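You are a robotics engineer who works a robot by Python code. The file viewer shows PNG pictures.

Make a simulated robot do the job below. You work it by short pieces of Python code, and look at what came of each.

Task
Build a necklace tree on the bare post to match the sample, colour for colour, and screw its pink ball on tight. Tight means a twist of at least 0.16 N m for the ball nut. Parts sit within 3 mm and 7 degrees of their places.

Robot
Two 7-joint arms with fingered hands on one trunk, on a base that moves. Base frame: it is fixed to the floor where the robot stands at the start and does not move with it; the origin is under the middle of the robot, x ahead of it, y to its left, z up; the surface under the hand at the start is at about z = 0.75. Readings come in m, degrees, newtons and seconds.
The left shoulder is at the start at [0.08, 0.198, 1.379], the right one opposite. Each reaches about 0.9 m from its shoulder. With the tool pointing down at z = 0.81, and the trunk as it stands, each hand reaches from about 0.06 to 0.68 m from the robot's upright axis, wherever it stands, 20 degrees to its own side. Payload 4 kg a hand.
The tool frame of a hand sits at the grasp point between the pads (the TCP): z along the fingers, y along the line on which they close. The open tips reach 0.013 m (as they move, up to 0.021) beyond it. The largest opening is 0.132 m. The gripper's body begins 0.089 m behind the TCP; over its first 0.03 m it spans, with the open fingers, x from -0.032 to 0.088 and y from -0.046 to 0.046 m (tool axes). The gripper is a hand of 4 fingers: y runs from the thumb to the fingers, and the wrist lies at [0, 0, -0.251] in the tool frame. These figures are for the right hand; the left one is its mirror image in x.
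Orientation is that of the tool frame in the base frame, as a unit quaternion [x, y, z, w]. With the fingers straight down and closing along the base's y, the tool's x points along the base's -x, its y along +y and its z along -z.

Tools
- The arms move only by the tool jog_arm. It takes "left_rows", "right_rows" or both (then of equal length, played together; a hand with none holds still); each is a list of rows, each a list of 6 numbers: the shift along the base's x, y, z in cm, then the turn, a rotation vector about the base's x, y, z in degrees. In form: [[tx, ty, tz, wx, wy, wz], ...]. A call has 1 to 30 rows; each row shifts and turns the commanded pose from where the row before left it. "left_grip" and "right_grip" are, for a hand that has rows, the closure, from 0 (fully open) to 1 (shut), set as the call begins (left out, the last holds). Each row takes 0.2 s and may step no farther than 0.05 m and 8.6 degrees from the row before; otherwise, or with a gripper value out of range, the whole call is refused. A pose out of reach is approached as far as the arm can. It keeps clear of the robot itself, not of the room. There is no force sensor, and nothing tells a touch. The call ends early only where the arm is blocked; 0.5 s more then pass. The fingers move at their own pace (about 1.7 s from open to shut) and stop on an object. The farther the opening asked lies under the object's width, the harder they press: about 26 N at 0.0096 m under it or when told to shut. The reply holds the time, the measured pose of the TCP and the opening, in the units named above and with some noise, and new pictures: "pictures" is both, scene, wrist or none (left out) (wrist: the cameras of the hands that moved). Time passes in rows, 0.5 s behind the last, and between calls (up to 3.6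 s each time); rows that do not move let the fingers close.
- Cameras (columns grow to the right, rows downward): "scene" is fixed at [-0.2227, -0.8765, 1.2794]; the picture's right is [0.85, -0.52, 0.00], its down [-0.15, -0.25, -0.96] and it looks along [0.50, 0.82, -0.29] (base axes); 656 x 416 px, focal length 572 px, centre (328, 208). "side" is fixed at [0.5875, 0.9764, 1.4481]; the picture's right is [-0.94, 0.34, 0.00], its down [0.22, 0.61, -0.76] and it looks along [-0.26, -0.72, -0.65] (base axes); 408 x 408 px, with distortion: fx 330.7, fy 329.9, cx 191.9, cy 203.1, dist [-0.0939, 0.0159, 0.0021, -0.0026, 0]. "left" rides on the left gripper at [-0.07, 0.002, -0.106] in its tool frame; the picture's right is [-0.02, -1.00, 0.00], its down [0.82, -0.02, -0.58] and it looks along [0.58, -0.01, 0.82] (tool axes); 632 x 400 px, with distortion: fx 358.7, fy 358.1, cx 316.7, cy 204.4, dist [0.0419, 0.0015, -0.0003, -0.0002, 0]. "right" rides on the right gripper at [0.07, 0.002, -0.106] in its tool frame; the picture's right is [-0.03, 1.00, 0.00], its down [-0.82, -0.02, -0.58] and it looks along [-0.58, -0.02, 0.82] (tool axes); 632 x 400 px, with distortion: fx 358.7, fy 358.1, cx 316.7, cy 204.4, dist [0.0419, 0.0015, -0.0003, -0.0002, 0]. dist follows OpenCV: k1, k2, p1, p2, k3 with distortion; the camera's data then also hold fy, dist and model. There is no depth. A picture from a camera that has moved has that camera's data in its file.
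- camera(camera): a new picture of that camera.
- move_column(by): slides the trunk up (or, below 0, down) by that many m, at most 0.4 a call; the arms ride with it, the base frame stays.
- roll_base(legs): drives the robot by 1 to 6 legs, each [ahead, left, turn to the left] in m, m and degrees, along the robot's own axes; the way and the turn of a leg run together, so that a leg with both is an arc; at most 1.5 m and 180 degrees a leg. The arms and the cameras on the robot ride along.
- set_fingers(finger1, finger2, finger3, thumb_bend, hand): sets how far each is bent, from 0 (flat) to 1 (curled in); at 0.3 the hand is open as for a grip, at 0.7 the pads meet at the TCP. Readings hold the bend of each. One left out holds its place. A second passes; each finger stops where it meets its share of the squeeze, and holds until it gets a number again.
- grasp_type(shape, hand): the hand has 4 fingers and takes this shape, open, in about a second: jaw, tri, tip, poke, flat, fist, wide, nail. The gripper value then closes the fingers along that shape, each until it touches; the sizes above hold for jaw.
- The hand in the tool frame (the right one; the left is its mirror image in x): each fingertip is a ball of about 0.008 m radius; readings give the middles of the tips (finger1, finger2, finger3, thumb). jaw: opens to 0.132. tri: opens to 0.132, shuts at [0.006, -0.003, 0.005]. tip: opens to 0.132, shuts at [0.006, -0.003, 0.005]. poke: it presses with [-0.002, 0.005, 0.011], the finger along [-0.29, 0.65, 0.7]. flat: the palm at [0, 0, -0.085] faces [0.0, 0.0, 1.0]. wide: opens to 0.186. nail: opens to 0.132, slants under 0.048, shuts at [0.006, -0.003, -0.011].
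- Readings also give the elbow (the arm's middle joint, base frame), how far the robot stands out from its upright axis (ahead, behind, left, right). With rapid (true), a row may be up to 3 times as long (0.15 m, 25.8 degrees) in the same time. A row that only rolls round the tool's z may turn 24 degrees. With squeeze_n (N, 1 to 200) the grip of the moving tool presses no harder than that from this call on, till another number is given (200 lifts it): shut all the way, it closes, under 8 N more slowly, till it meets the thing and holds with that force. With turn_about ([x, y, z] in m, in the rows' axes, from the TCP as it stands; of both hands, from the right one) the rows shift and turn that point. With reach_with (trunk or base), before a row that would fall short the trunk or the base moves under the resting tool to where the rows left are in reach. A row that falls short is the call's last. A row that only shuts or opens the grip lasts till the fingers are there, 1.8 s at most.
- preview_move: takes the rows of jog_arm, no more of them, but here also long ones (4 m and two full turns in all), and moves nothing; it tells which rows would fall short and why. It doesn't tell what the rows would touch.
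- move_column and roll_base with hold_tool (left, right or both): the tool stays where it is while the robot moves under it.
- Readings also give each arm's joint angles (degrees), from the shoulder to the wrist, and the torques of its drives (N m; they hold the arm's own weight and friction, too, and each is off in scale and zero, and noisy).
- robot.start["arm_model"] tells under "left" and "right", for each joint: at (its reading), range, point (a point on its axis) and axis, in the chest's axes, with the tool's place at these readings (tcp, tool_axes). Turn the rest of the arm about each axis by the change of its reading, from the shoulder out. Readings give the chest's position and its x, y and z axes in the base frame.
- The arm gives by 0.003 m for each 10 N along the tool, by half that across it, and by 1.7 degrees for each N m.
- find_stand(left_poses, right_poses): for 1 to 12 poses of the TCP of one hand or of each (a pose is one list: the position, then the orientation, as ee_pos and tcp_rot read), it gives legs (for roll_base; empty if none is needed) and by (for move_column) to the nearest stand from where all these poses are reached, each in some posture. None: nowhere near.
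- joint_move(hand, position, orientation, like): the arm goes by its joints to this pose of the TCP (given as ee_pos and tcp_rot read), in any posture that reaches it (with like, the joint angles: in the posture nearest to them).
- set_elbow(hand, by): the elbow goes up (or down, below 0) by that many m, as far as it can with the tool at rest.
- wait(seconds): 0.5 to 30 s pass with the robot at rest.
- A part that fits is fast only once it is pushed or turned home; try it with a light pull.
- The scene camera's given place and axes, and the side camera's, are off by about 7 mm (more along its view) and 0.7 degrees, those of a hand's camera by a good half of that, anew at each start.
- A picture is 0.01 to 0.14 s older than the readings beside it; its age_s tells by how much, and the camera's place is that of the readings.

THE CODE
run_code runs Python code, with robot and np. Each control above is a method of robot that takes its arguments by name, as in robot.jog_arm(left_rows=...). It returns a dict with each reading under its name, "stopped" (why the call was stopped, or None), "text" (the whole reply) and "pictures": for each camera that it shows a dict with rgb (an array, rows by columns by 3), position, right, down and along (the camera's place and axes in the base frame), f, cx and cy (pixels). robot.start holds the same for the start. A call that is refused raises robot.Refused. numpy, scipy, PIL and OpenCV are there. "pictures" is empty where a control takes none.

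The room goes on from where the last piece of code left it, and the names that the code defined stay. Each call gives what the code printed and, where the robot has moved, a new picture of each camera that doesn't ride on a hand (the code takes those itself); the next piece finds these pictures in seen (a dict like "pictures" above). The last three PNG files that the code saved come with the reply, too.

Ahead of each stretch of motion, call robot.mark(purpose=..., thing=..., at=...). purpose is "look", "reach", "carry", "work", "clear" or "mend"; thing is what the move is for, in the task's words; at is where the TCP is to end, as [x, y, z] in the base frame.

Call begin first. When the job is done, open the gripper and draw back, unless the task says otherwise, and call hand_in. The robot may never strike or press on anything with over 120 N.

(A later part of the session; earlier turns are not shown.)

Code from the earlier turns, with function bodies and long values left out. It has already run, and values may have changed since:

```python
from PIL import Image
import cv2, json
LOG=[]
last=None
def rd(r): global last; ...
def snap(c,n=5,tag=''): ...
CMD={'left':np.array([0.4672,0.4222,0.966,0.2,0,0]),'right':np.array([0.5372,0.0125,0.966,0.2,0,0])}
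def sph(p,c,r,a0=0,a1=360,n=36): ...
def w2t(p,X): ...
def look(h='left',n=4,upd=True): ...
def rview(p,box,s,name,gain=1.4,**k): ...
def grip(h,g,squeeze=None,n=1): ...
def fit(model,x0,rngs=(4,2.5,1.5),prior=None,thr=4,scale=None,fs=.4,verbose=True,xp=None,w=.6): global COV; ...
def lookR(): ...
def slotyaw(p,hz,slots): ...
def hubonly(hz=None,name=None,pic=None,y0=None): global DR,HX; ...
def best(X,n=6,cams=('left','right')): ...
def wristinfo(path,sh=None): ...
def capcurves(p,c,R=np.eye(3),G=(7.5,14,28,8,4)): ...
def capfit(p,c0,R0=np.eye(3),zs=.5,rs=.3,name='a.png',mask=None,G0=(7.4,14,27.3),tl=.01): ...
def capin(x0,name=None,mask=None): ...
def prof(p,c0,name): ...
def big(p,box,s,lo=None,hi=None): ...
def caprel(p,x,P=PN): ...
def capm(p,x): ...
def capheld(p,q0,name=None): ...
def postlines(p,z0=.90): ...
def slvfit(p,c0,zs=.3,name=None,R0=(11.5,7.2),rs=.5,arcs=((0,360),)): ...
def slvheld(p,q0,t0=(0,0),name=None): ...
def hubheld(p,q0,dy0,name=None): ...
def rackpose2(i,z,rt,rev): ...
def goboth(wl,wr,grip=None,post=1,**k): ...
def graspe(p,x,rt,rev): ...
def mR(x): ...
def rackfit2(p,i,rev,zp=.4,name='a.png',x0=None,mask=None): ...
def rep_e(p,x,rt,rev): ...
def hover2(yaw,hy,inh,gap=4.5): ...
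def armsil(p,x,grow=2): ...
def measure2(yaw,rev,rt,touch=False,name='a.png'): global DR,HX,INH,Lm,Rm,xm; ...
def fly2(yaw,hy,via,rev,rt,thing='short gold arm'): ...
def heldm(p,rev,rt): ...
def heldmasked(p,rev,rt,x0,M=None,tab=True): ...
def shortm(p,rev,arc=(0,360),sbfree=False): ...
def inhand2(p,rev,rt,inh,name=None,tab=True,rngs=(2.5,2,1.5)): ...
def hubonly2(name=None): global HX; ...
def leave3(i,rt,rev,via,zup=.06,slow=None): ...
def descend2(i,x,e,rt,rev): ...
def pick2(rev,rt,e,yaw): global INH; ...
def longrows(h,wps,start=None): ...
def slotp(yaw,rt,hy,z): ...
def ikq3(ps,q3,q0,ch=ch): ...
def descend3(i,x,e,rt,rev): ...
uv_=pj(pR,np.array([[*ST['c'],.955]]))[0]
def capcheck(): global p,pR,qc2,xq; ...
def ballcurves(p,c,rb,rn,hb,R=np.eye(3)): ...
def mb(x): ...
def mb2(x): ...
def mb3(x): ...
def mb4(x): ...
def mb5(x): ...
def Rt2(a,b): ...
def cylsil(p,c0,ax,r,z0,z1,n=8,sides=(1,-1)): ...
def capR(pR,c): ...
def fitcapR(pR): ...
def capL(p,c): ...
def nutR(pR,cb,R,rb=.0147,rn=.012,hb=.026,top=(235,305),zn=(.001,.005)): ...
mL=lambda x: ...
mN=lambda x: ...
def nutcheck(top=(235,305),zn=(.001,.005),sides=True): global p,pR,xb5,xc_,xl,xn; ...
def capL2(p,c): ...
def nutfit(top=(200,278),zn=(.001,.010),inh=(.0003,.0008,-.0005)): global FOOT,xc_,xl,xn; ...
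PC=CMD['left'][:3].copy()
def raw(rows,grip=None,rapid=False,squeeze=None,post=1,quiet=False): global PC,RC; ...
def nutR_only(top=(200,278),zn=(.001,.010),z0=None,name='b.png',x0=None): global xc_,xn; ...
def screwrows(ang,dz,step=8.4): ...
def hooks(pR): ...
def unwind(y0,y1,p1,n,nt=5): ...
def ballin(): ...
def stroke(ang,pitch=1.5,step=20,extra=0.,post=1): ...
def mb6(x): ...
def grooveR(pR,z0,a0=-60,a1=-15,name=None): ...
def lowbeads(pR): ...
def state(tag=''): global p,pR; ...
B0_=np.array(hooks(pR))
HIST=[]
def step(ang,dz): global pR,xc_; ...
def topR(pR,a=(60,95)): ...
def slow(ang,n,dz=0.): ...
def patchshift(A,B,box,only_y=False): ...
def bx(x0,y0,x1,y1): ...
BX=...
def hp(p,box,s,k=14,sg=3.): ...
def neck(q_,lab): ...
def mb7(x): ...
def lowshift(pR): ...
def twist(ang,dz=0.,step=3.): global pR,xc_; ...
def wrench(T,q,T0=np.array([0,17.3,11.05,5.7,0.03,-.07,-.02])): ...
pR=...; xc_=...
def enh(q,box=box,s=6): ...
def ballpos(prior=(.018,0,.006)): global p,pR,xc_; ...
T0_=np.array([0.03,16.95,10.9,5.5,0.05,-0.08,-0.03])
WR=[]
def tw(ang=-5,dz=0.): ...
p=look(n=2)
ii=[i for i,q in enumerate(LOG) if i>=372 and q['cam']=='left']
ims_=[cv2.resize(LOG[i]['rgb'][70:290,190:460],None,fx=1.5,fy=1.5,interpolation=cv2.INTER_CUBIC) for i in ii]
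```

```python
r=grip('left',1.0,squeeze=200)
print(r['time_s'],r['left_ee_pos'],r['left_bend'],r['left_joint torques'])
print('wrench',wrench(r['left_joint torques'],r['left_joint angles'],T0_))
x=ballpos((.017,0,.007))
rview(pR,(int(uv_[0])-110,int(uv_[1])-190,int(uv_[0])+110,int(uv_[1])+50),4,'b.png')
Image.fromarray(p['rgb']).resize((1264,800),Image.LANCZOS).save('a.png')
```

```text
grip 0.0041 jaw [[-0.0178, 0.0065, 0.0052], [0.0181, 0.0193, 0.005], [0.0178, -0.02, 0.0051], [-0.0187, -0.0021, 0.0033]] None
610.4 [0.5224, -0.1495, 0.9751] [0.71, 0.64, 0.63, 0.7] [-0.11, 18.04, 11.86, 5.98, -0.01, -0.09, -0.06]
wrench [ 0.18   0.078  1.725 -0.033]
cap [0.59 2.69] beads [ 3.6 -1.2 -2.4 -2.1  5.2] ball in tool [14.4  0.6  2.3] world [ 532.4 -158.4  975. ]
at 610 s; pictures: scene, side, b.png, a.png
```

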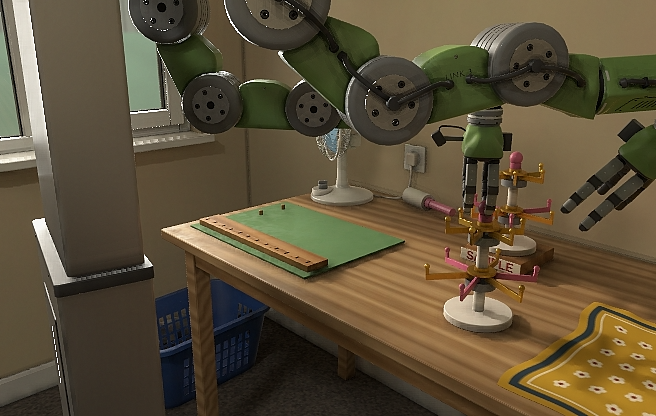

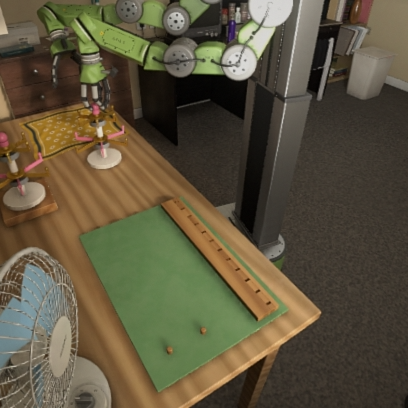

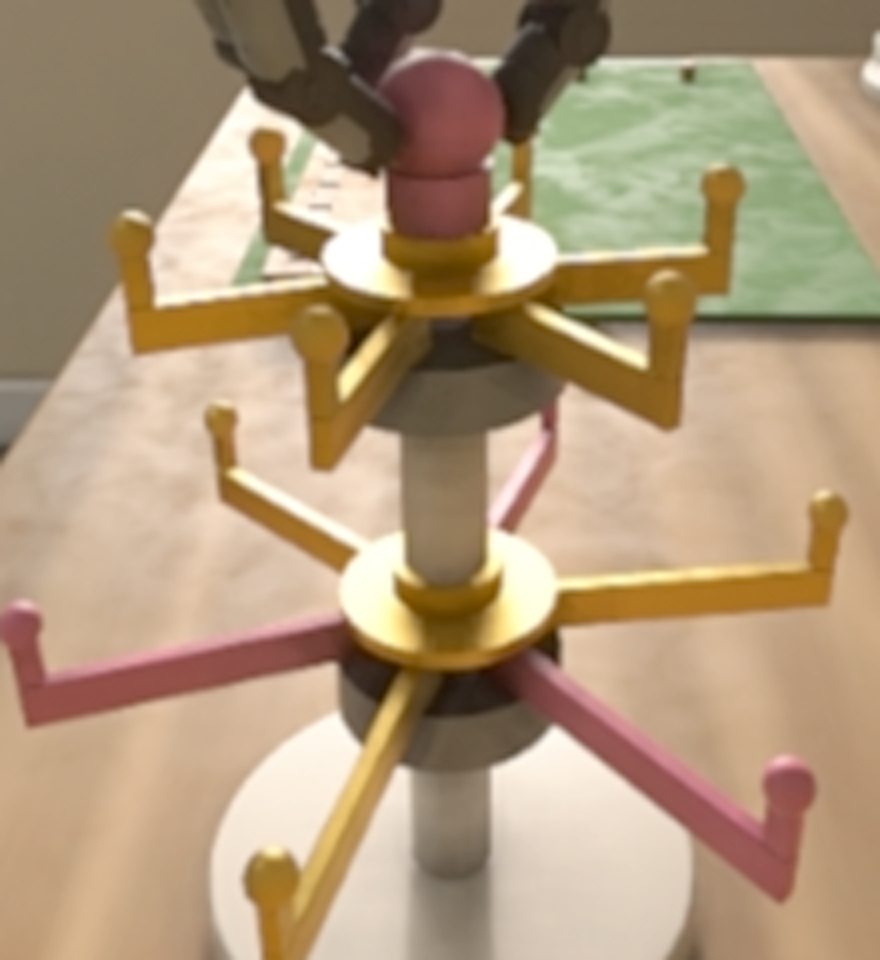

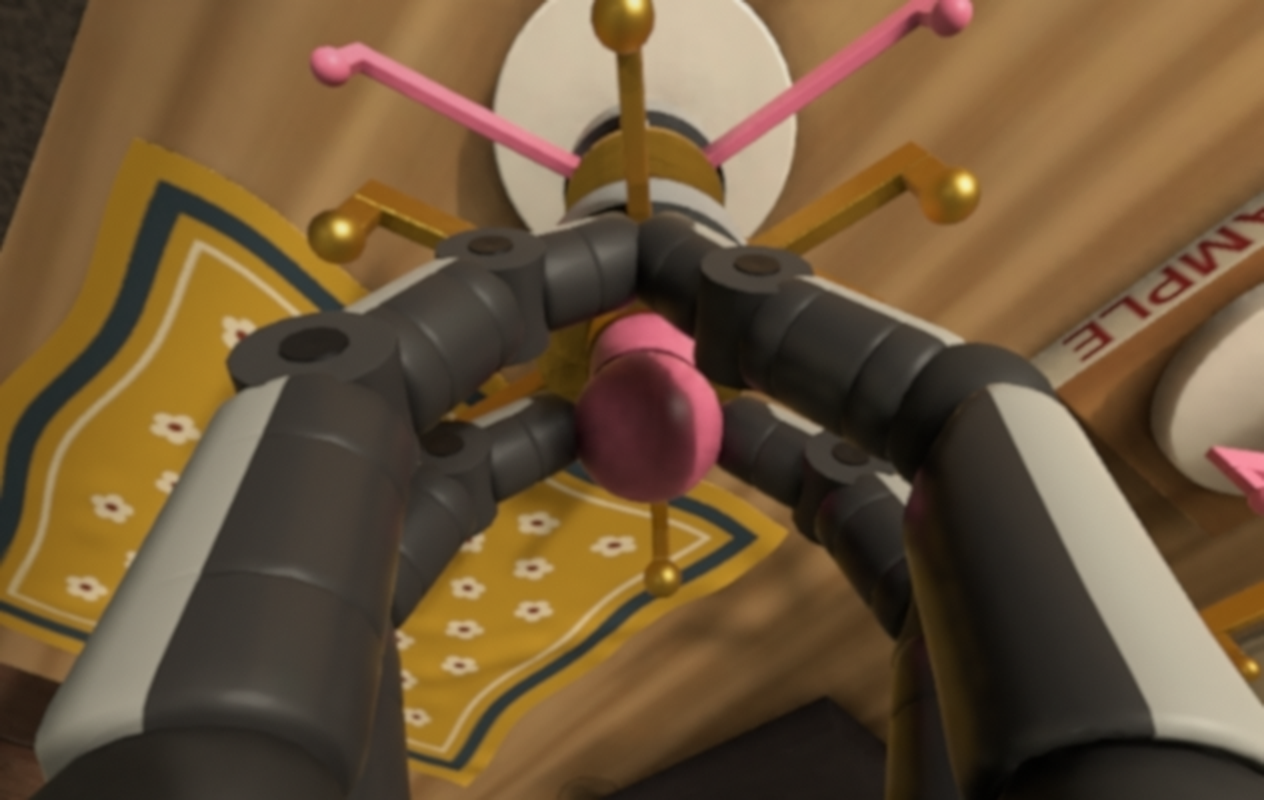

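```python
ii=[381,385,404,len(LOG)-1]
print([LOG[i]['cam'] for i in ii])
ims_=[cv2.resize(np.clip(LOG[i]['rgb'][150:290,180:480].astype(float)*1.6,0,255).astype(np.uint8),None,fx=2.6,fy=2.6,interpolation=cv2.INTER_CUBIC) for i in ii]
Image.fromarray(np.vstack([np.hstack(ims_[k:k+2]) for k in range(0,4,2)])).save('a.png')
for h in HIST[-10:]:
    print(h[0],h[1])
```

```text
['left', 'left', 'left', 'left']
-158.0 [0.36, 14.22, 8.19, 3.88, -0.04, -0.01, -0.08]
-164.0 [0.26, 13.07, 7.29, 3.56, 0.13, 0.0, -0.13]
-170.0 [0.96, 13.2, 7.04, 3.3, -0.21, -0.04, -0.21]
-175.0 [0.78, 13.06, 7.57, 3.7, -0.31, 0.06, -0.31]
-180.0 [0.15, 11.8, 6.37, 2.68, 0.21, 0.0, -0.24]
-185.0 [-0.08, 12.01, 6.87, 2.32, 0.3, -0.22, -0.22]
-205.0 [0.9, 18.02, 11.38, 5.95, -0.23, 0.02, -0.08]
-210.0 [0.52, 14.95, 9.82, 5.14, -0.13, -0.18, -0.06]
-215.0 [0.33, 15.01, 9.13, 4.7, 0.16, -0.29, -0.07]
-220.0 [0.12, 14.4, 8.77, 3.7, 0.2, -0.28, -0.05]
at 610 s; pictures: a.png
```

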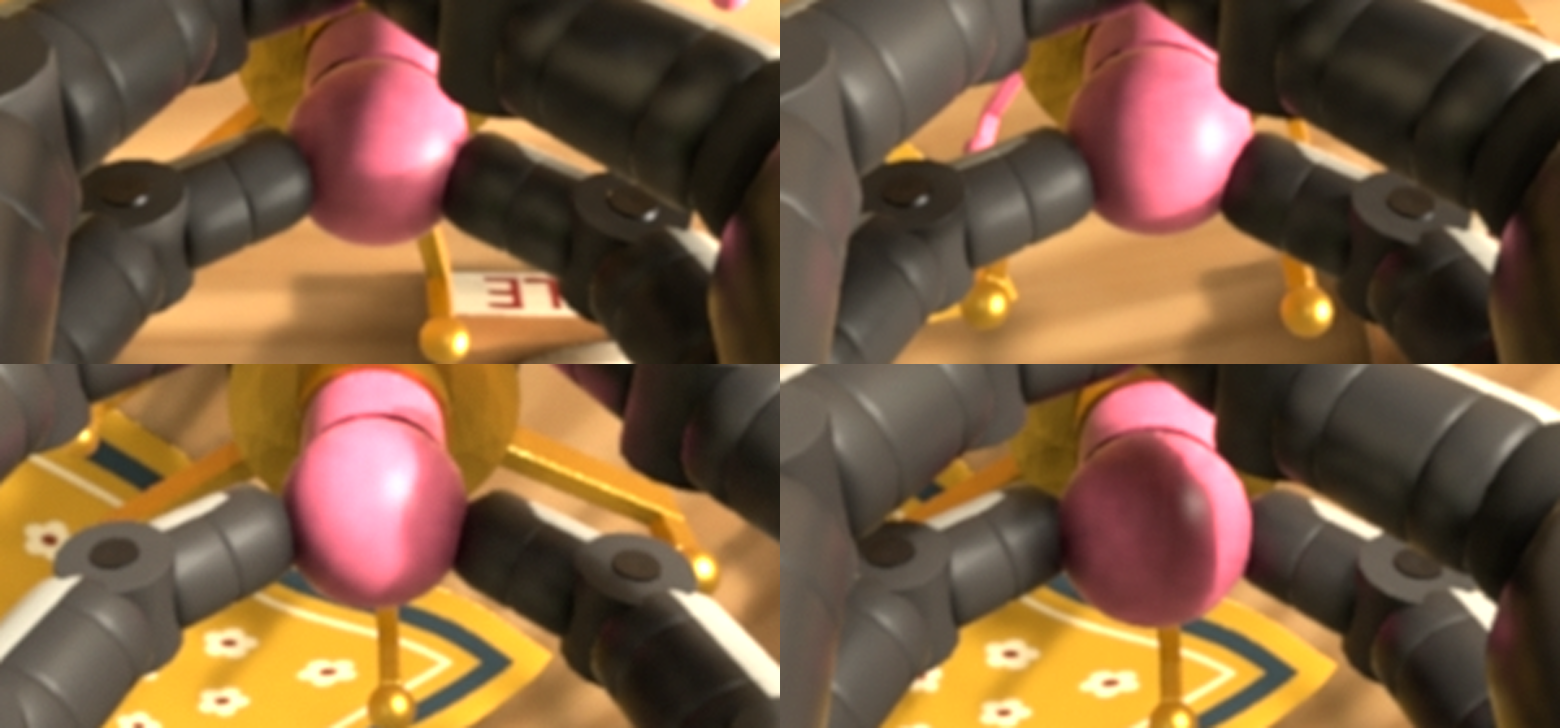

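```python
idx=[i for i,q in enumerate(LOG) if q['cam']=='right' and i>=368]
refq=LOG[396]; print(refq['cam'])
BX2=dict(BX); BX2['tableL']=(385,120,430,160); BX2['bg2']=(215,200,260,238)
for i in idx:
    s={k:patchshift(refq,LOG[i],b) for k,b in BX2.items() if k in('capL','capR','hubU','capLow','hubLow','base','bg')}
    print(i,{k:(v-s['bg']).round(2).tolist() for k,v in s.items() if k!='bg'},s['bg'].round(2))
```

```text
right
368 {'capL': [27.34, 0.47], 'capR': [27.58, 0.44], 'hubU': [27.35, 0.53], 'capLow': [27.55, 0.65], 'hubLow': [27.39, 0.62], 'base': [27.17, 0.82]} [-26.77  -0.05]
369 {'capL': [1.06, 0.18], 'capR': [1.24, 0.31], 'hubU': [1.35, 0.32], 'capLow': [1.57, 0.37], 'hubLow': [1.36, 0.32], 'base': [1.21, 0.5]} [-0.95  0.06]
370 {'capL': [2.05, 0.08], 'capR': [2.34, 0.09], 'hubU': [2.26, 0.06], 'capLow': [2.51, 0.16], 'hubLow': [2.29, 0.1], 'base': [2.11, 0.24]} [-2.02  0.16]
371 {'capL': [3.19, 0.07], 'capR': [3.54, 0.12], 'hubU': [3.51, 0.07], 'capLow': [3.64, 0.11], 'hubLow': [3.54, 0.09], 'base': [3.36, 0.23]} [-3.37  0.21]
372 {'capL': [1.18, 0.19], 'capR': [1.5, 0.31], 'hubU': [1.5, 0.27], 'capLow': [1.72, 0.36], 'hubLow': [1.56, 0.33], 'base': [1.36, 0.55]} [-1.14  0.16]
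373 {'capL': [1.15, 0.15], 'capR': [1.47, 0.31], 'hubU': [1.49, 0.27], 'capLow': [1.71, 0.34], 'hubLow': [1.55, 0.33], 'base': [1.35, 0.54]} [-1.14  0.16]
377 {'capL': [0.37, 0.47], 'capR': [0.44, 0.47], 'hubU': [0.33, 0.58], 'capLow': [0.59, 0.62], 'hubLow': [0.39, 0.58], 'base': [0.19, 0.81]} [0.15 0.02]
378 {'capL': [-0.26, 0.04], 'capR': [0.11, 0.08], 'hubU': [0.04, 0.07], 'capLow': [0.22, 0.15], 'hubLow': [0.05, 0.09], 'base': [-0.05, 0.17]} [-0. -0.]
379 {'capL': [-0.71, -0.33], 'capR': [-0.42, -0.22], 'hubU': [-0.47, -0.26], 'capLow': [-0.29, -0.16], 'hubLow': [-0.32, -0.25], 'base': [-0.57, -0.2]} [-0.05 -0.  ]
380 {'capL': [-1.01, -0.37], 'capR': [-0.64, -0.34], 'hubU': [-0.66, -0.39], 'capLow': [-0.51, -0.24], 'hubLow': [-0.59, -0.38], 'base': [-0.84, -0.28]} [-0.15 -0.02]
382 {'capL': [-0.7, -0.16], 'capR': [-0.39, -0.08], 'hubU': [-0.32, -0.13], 'capLow': [-0.15, -0.07], 'hubLow': [-0.24, -0.2], 'base': [-0.46, -0.03]} [-0.06 -0.  ]
383 {'capL': [-0.41, -0.35], 'capR': [-0.19, -0.23], 'hubU': [-0.15, -0.3], 'capLow': [0.0, -0.2], 'hubLow': [0.01, -0.28], 'base': [-0.14, -0.29]} [-0.02 -0.  ]
384 {'capL': [-0.21, 0.23], 'capR': [0.07, 0.37], 'hubU': [0.08, 0.3], 'capLow': [0.22, 0.4], 'hubLow': [0.12, 0.4], 'base': [-0.08, 0.56]} [0.09 0.01]
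388 {'capL': [1.26, 0.6], 'capR': [1.26, 0.47], 'hubU': [1.11, 0.58], 'capLow': [1.33, 0.64], 'hubLow': [1.2, 0.64], 'base': [1.01, 0.9]} [-0.63  0.13]
389 {'capL': [1.11, 0.15], 'capR': [1.25, 0.28], 'hubU': [1.33, 0.32], 'capLow': [1.59, 0.34], 'hubLow': [1.38, 0.35], 'base': [1.26, 0.49]} [-0.9   0.05]
391 {'capL': [0.79, 0.33], 'capR': [0.91, 0.36], 'hubU': [0.97, 0.3], 'capLow': [1.29, 0.41], 'hubLow': [1.07, 0.36], 'base': [0.95, 0.57]} [-0.7   0.03]
392 {'capL': [0.52, 0.18], 'capR': [1.01, 0.3], 'hubU': [0.89, 0.29], 'capLow': [1.03, 0.33], 'hubLow': [0.95, 0.33], 'base': [0.76, 0.55]} [-0.83  0.03]
393 {'capL': [0.96, 0.45], 'capR': [1.11, 0.43], 'hubU': [1.04, 0.47], 'capLow': [1.34, 0.54], 'hubLow': [1.06, 0.58], 'base': [0.94, 0.87]} [-0.84  0.05]
394 {'capL': [0.96, 0.45], 'capR': [1.1, 0.43], 'hubU': [1.03, 0.47], 'capLow': [1.33, 0.53], 'hubLow': [1.05, 0.58], 'base': [0.93, 0.87]} [-0.83  0.05]
396 {'capL': [0.0, 0.0], 'capR': [0.0, 0.0], 'hubU': [0.0, 0.0], 'capLow': [0.0, 0.0], 'hubLow': [0.0, 0.0], 'base': [0.0, 0.0]} [0. 0.]
398 {'capL': [0.38, 0.62], 'capR': [0.49, 0.63], 'hubU': [0.43, 0.61], 'capLow': [0.58, 0.67], 'hubLow': [0.51, 0.58], 'base': [0.28, 0.9]} [0.13 0.02]
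400 {'capL': [0.29, 0.42], 'capR': [0.4, 0.5], 'hubU': [0.33, 0.42], 'capLow': [0.62, 0.5], 'hubLow': [0.43, 0.46], 'base': [0.25, 0.65]} [0.1  0.01]
401 {'capL': [-0.05, 0.35], 'capR': [0.3, 0.49], 'hubU': [0.33, 0.46], 'capLow': [0.47, 0.59], 'hubLow': [0.33, 0.55], 'base': [0.16, 0.77]} [0.12 0.01]
402 {'capL': [0.18, 0.3], 'capR': [0.3, 0.32], 'hubU': [0.29, 0.26], 'capLow': [0.57, 0.4], 'hubLow': [0.37, 0.31], 'base': [0.24, 0.56]} [0.01 0.01]
403 {'capL': [0.37, 0.48], 'capR': [0.66, 0.52], 'hubU': [0.51, 0.48], 'capLow': [0.74, 0.6], 'hubLow': [0.58, 0.52], 'base': [0.41, 0.79]} [-0.08  0.01]
405 {'capL': [0.37, 0.49], 'capR': [0.66, 0.52], 'hubU': [0.52, 0.49], 'capLow': [0.74, 0.6], 'hubLow': [0.58, 0.53], 'base': [0.4, 0.79]} [-0.08  0.01]
407 {'capL': [0.05, 0.3], 'capR': [0.49, 0.37], 'hubU': [0.46, 0.41], 'capLow': [0.7, 0.47], 'hubLow': [0.46, 0.41], 'base': [0.38, 0.68]} [-0.23 -0.  ]
409 {'capL': [1.42, 0.71], 'capR': [1.44, 0.73], 'hubU': [1.36, 0.73], 'capLow': [1.47, 0.84], 'hubLow': [1.35, 0.79], 'base': [1.19, 1.01]} [-0.51  0.1 ]
at 610 s; pictures: none, as the robot has not moved
```

```python
for i in range(3):
    w,b=tw(-5,0.5 if i==0 else 0.)
    if abs(w[3])>0.32 or b[3]<-5: break
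x=ballpos((.017,0,.007))
rview(pR,(int(uv_[0])-110,int(uv_[1])-190,int(uv_[0])+110,int(uv_[1])+50),4,'b.png')
Image.fromarray(p['rgb']).resize((1264,800),Image.LANCZOS).save('a.png')
```

```text
t 611.2 yaw -225.0 z 0.9764 tq [0.11, 19.03, 12.41, 6.13, -0.1, -0.33, -0.23] beads [ 3.1 -1.5 -2.3 -2.1  3.6] low px [0.3 0.2] 
     [[-0.0178, 0.0065, 0.0052], [0.0181, 0.0193, 0.005], [0.0178, -0.02, 0.0051], [-0.0187, -0.0021, 0.0033]]
      wrench [ 0.189  0.856  2.851 -0.213] cap [0.59 2.56] pos [0.5233, -0.1477, 0.9764] cmd [ 0.5207 -0.1472  0.9758]
t 611.9 yaw -230.0 z 0.9752 tq [0.51, 20.72, 13.6, 6.88, -0.08, -0.18, -0.3] beads [ 3.1 -1.6 -2.5 -2.2  5.5] low px [0.4 0.3] 
     [[-0.0178, 0.0065, 0.0052], [0.0181, 0.0193, 0.005], [0.0178, -0.0185, 0.0048], [-0.0187, -0.0021, 0.0033]]
      wrench [ 1.821  0.164  4.484 -0.296] cap [0.54 2.55] pos [0.5249, -0.1454, 0.9752] cmd [ 0.5219 -0.1462  0.9758]
t 612.8 yaw -235.0 z 0.9739 tq [1.29, 20.55, 14.76, 7.64, -0.59, -0.8, -0.09] beads [ 3.3 -3.3 -2.5  2.6  4.2] low px [3.3 2.4] 
     [[-0.0178, 0.0065, 0.0052], [0.0185, 0.018, 0.005], [0.0178, -0.0185, 0.0048], [-0.0187, -0.0021, 0.0033]]
      wrench [-0.494  3.617  8.468 -0.09 ] cap [-0.47  3.18] pos [0.5254, -0.1465, 0.9739] cmd [ 0.5231 -0.1452  0.9758]
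cap [-0.48  3.14] beads [ 3.4 -3.3 -2.4  2.6  4. ] ball in tool [14.3  0.6  1.5] world [ 531.9 -159.   973.4]
at 613 s; pictures: scene, side, b.png, a.png
```

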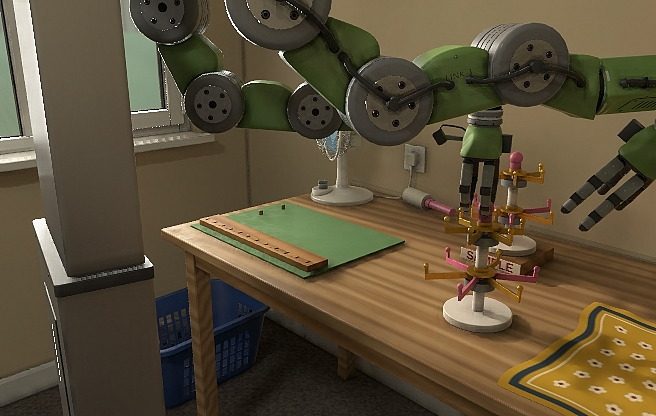

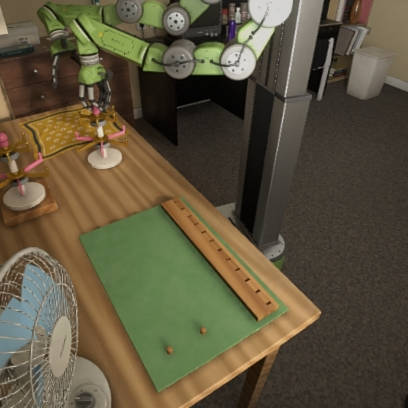

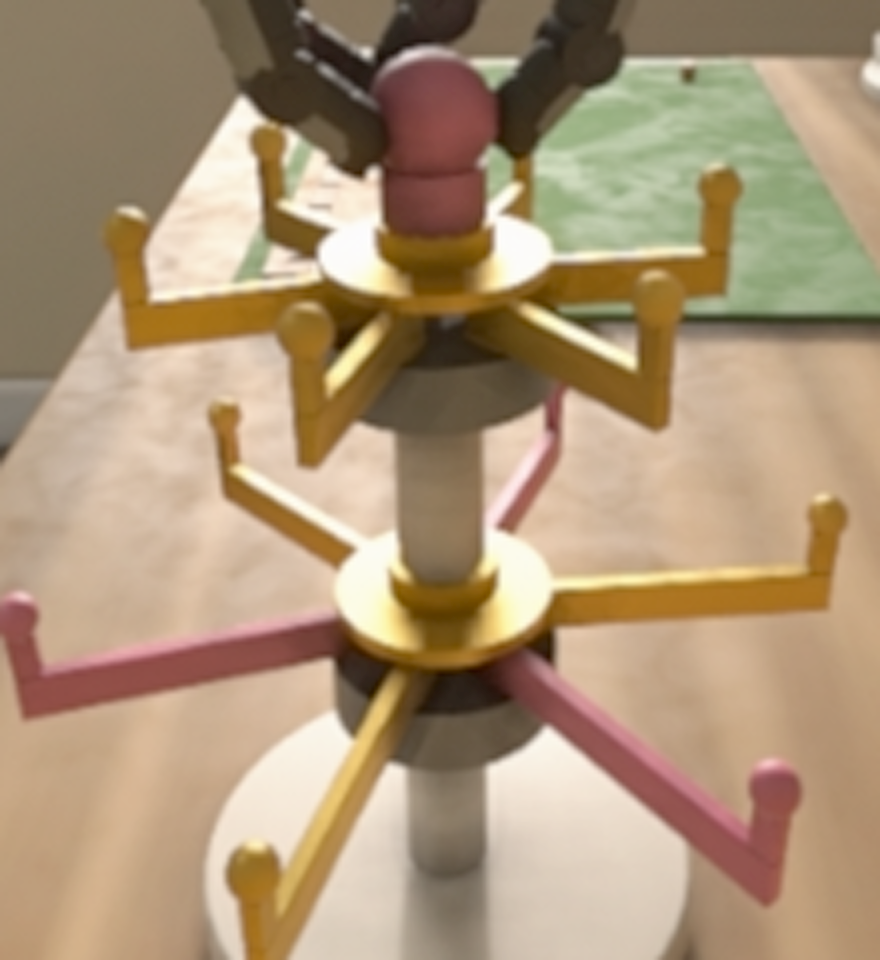

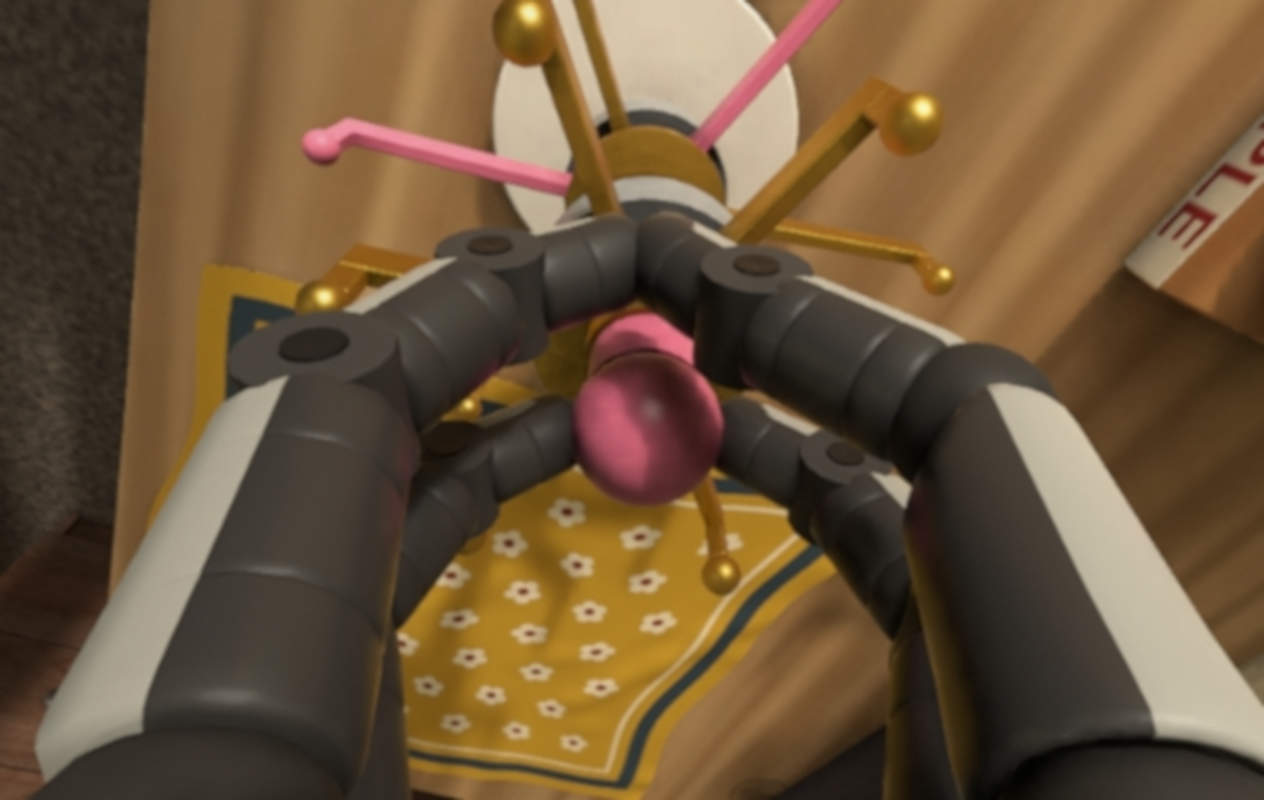

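```python
robot.mark(purpose="clear",thing="pink ball nut",at=[0.46,0.0,1.07])
r=raw([[0]*6,[0,0,8,0,0,0],[0,0,20,0,0,0],[0,0,27,0,0,0]],grip=.66,post=0)
CMD['left']=np.r_[PC,CMD['left'][3],0,0]
pR=lookR(); xc_,_=fitcapR(pR); print(xc_,np.array(hooks(pR))-B0_,lowshift(pR))
rview(pR,(int(uv_[0])-110,int(uv_[1])-190,int(uv_[0])+110,int(uv_[1])+50),4,'b.png')
d=(np.array([0.46,0.0,1.07])-PC)*100
w=np.array([.6,1,1,1,1,.6,.25]); w/=w.sum()
wz=np.array([1.2,1.2,.9,.5,.2,0,0]); wz/=wz.sum()
ROWS=[[float(d[0]*a),float(d[1]*a),float(d[2]*b),0,0,0] for a,b in zip(w,wz)]
print(np.round(ROWS,2)); print(robot.preview_move(left_rows=ROWS)['text'])
```

```text
t 614.8 pos [0.5243, -0.1452, 1.033] cmd [ 0.5231 -0.1452  1.0308] q [-31.4, 26.2, 59.2, 28.4, 62.1, -150.3, -51.4] 
 tq [0.15, 16.59, 10.78, 5.48, -0.07, -0.05, -0.07] w 0.0459 None
[-0.5157  1.935 ] [ 2.9 -2.4 -2.2 -0.6  4.4] [3.5 2.7]
[[-0.7   1.6   1.18  0.    0.    0.  ]
 [-1.16  2.66  1.18  0.    0.    0.  ]
 [-1.16  2.66  0.88  0.    0.    0.  ]
 [-1.16  2.66  0.49  0.    0.    0.  ]
 [-1.16  2.66  0.2   0.    0.    0.  ]
 [-0.7   1.6   0.    0.    0.    0.  ]
 [-0.29  0.67  0.    0.    0.    0.  ]]
left hand would fall short: row 5, 6, 7 (row 5: joint 3, 6 at its end (1 is at the shoulder); short by 0.02 m and 0.0 degrees; the last pose is in reach with the trunk moved by 0.05 m; with reach_with the robot looks for a place from which the rows are in reach)
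left fingertips at the last pose, as now bent (base frame): [[0.427, -0.002, 1.067], [0.447, -0.032, 1.067], [0.497, 0.003, 1.067], [0.476, 0.034, 1.067]]
at 615 s; pictures: scene, side, b.png
```

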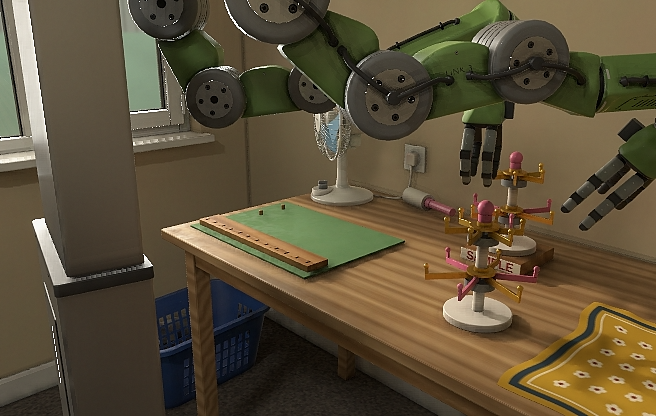

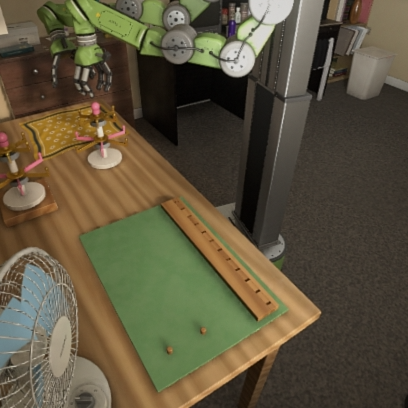

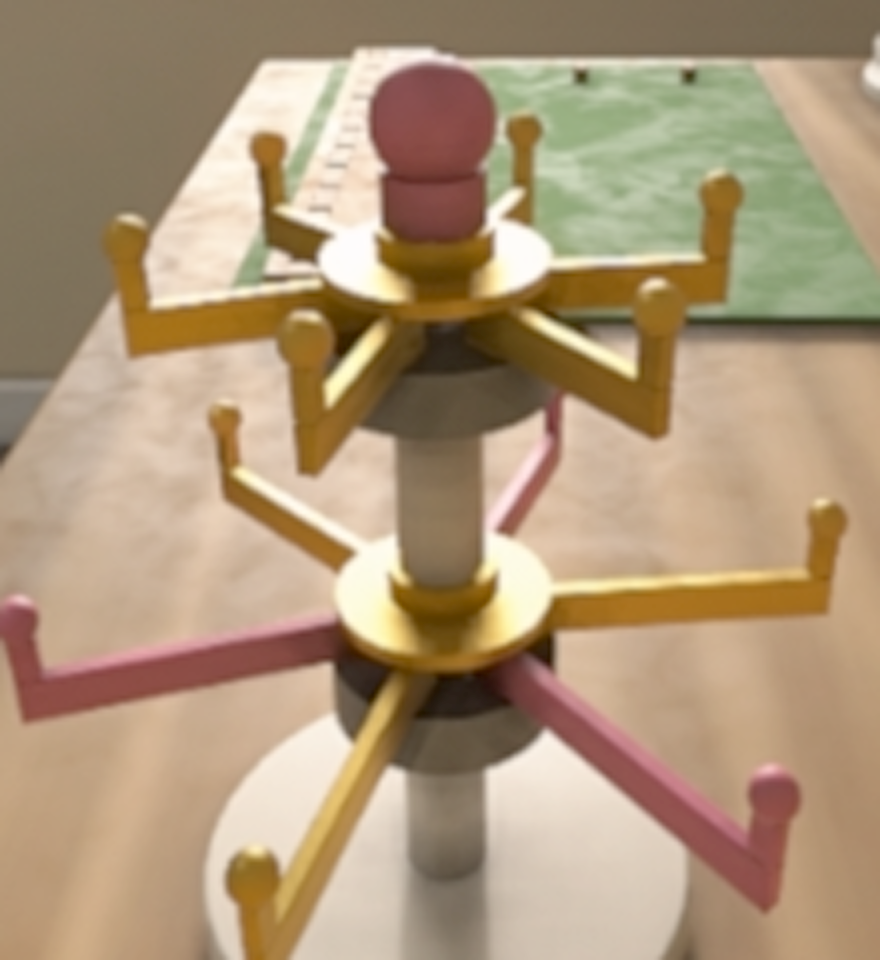

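```python
ok=None
for tgt in ([0.47,0.02,1.035],[0.48,0.02,1.03],[0.50,0.03,1.03],[0.52,0.04,1.03]):
    d=(np.array(tgt)-PC)*100
    ROWS=[[float(d[0]*a),float(d[1]*a),float(d[2]*b),0,0,0] for a,b in zip(w,wz)]
    t=robot.preview_move(left_rows=ROWS)['text']; print(tgt,t.split('\n')[0][:150])
    if 'every row is in reach' in t: ok=tgt; break
if ok:
    robot.mark(purpose="clear",thing="necklace tree",at=ok)
    r=rd(robot.jog_arm(left_rows=ROWS,left_grip=0.0)); PC=np.array(ok); CMD['left']=np.r_[PC,CMD['left'][3],0,0]
    print(r['left_ee_pos'],r['left_gripper_width'],r['right_gripper_width'],r['stopped'])
    pR=lookR()
    rview(pR,(int(uv_[0])-125,int(uv_[1])-190,int(uv_[0])+125,int(uv_[1])+50),4,'b.png')
    ps=snap('scene',6); pd=snap('side',6)
    A=cv2.resize(ps['rgb'][140:345,405:575],None,fx=5,fy=5,interpolation=cv2.INTER_CUBIC)
    B=cv2.resize(pd['rgb'][85:230,0:140],None,fx=1025/145,fy=1025/145,interpolation=cv2.INTER_CUBIC)[:1025]
    Image.fromarray(np.hstack([A[:min(len(A),len(B))],B[:min(len(A),len(B))]])).save('a.png')
```

```text
[0.47, 0.02, 1.035] every row is in reach
[0.4721, 0.0208, 1.0373] 0.1315 0.1318 None
at 617 s; pictures: scene, side, b.png, a.png
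```

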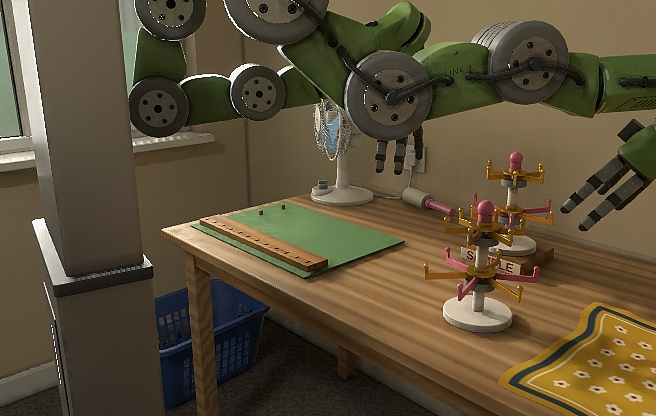

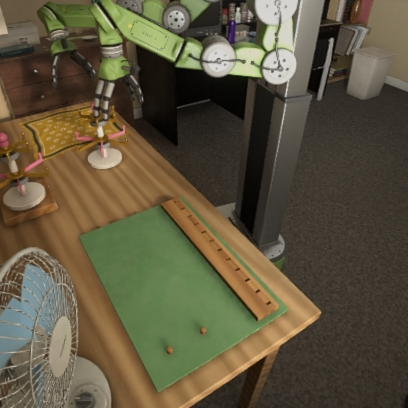

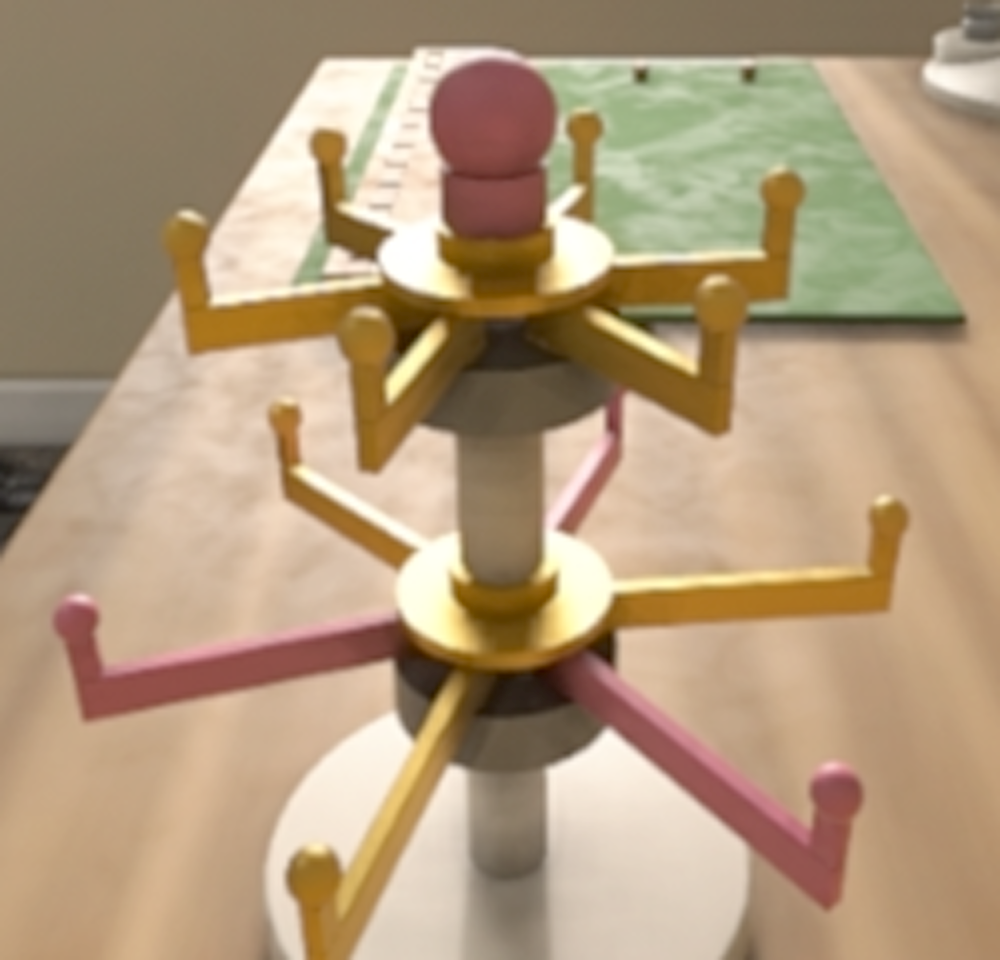

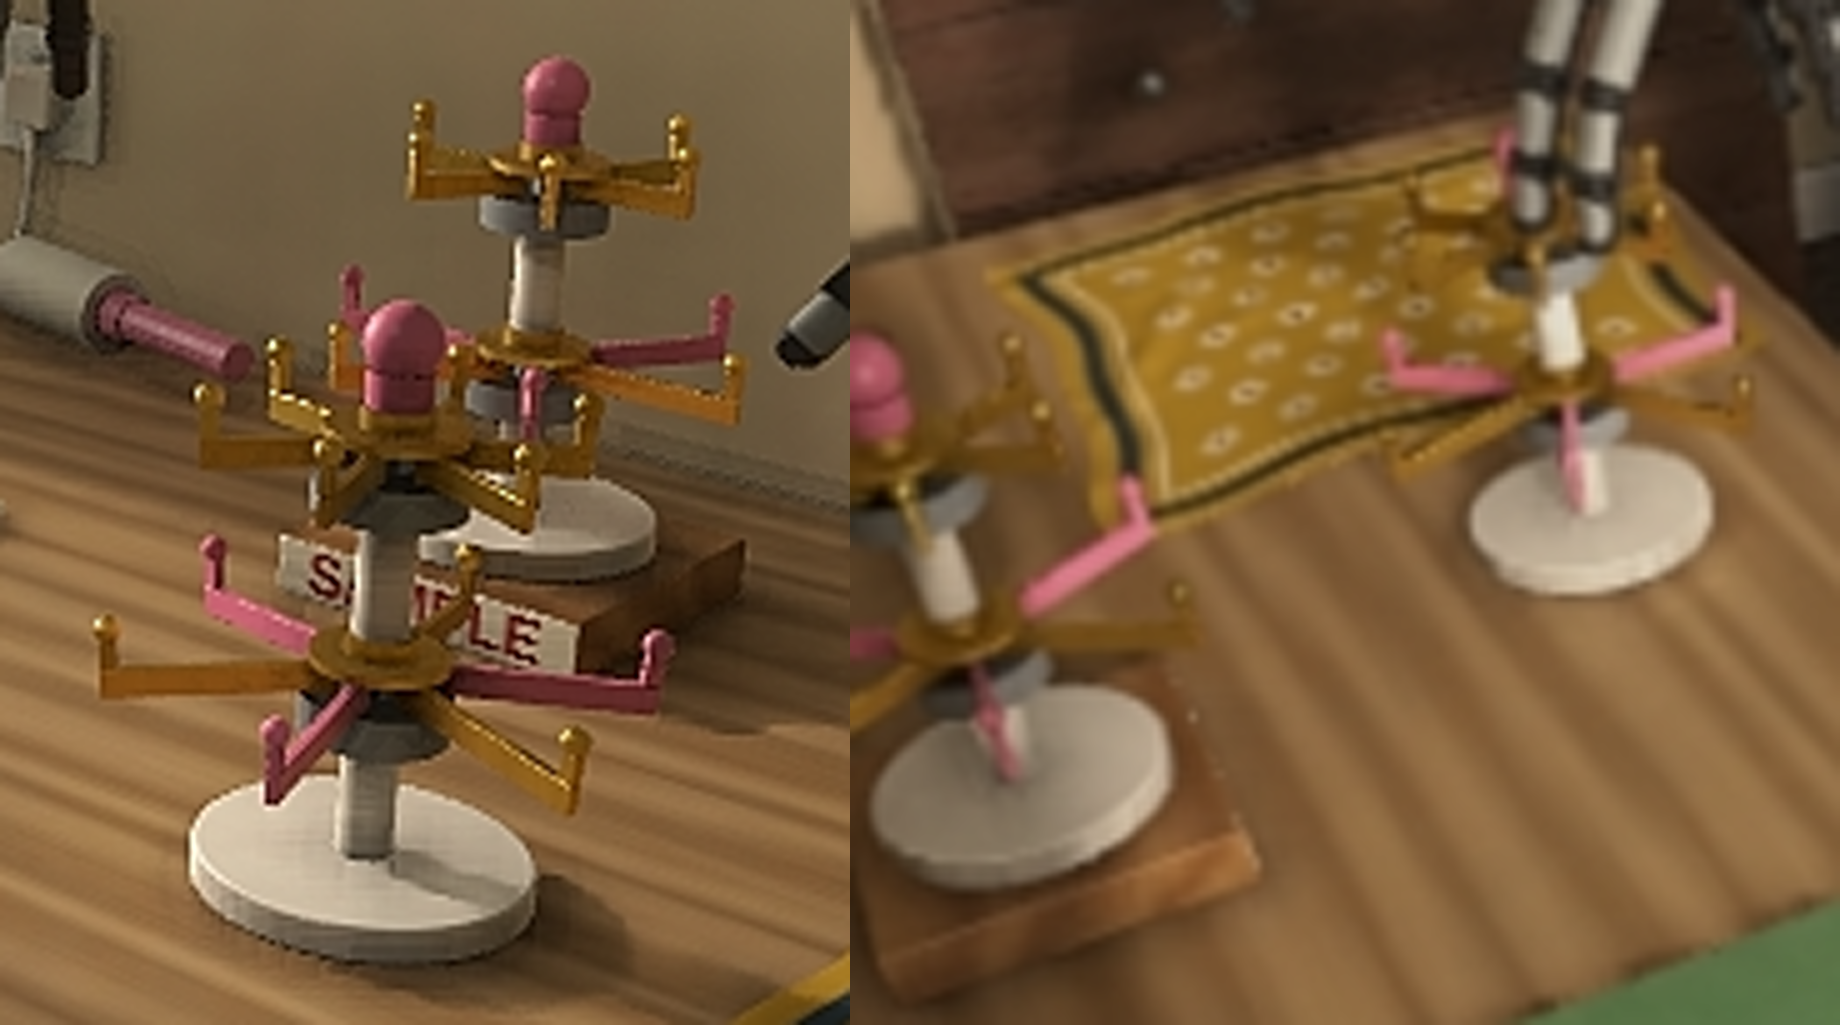

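Request:
hand_in()

```text
Handed in.
```

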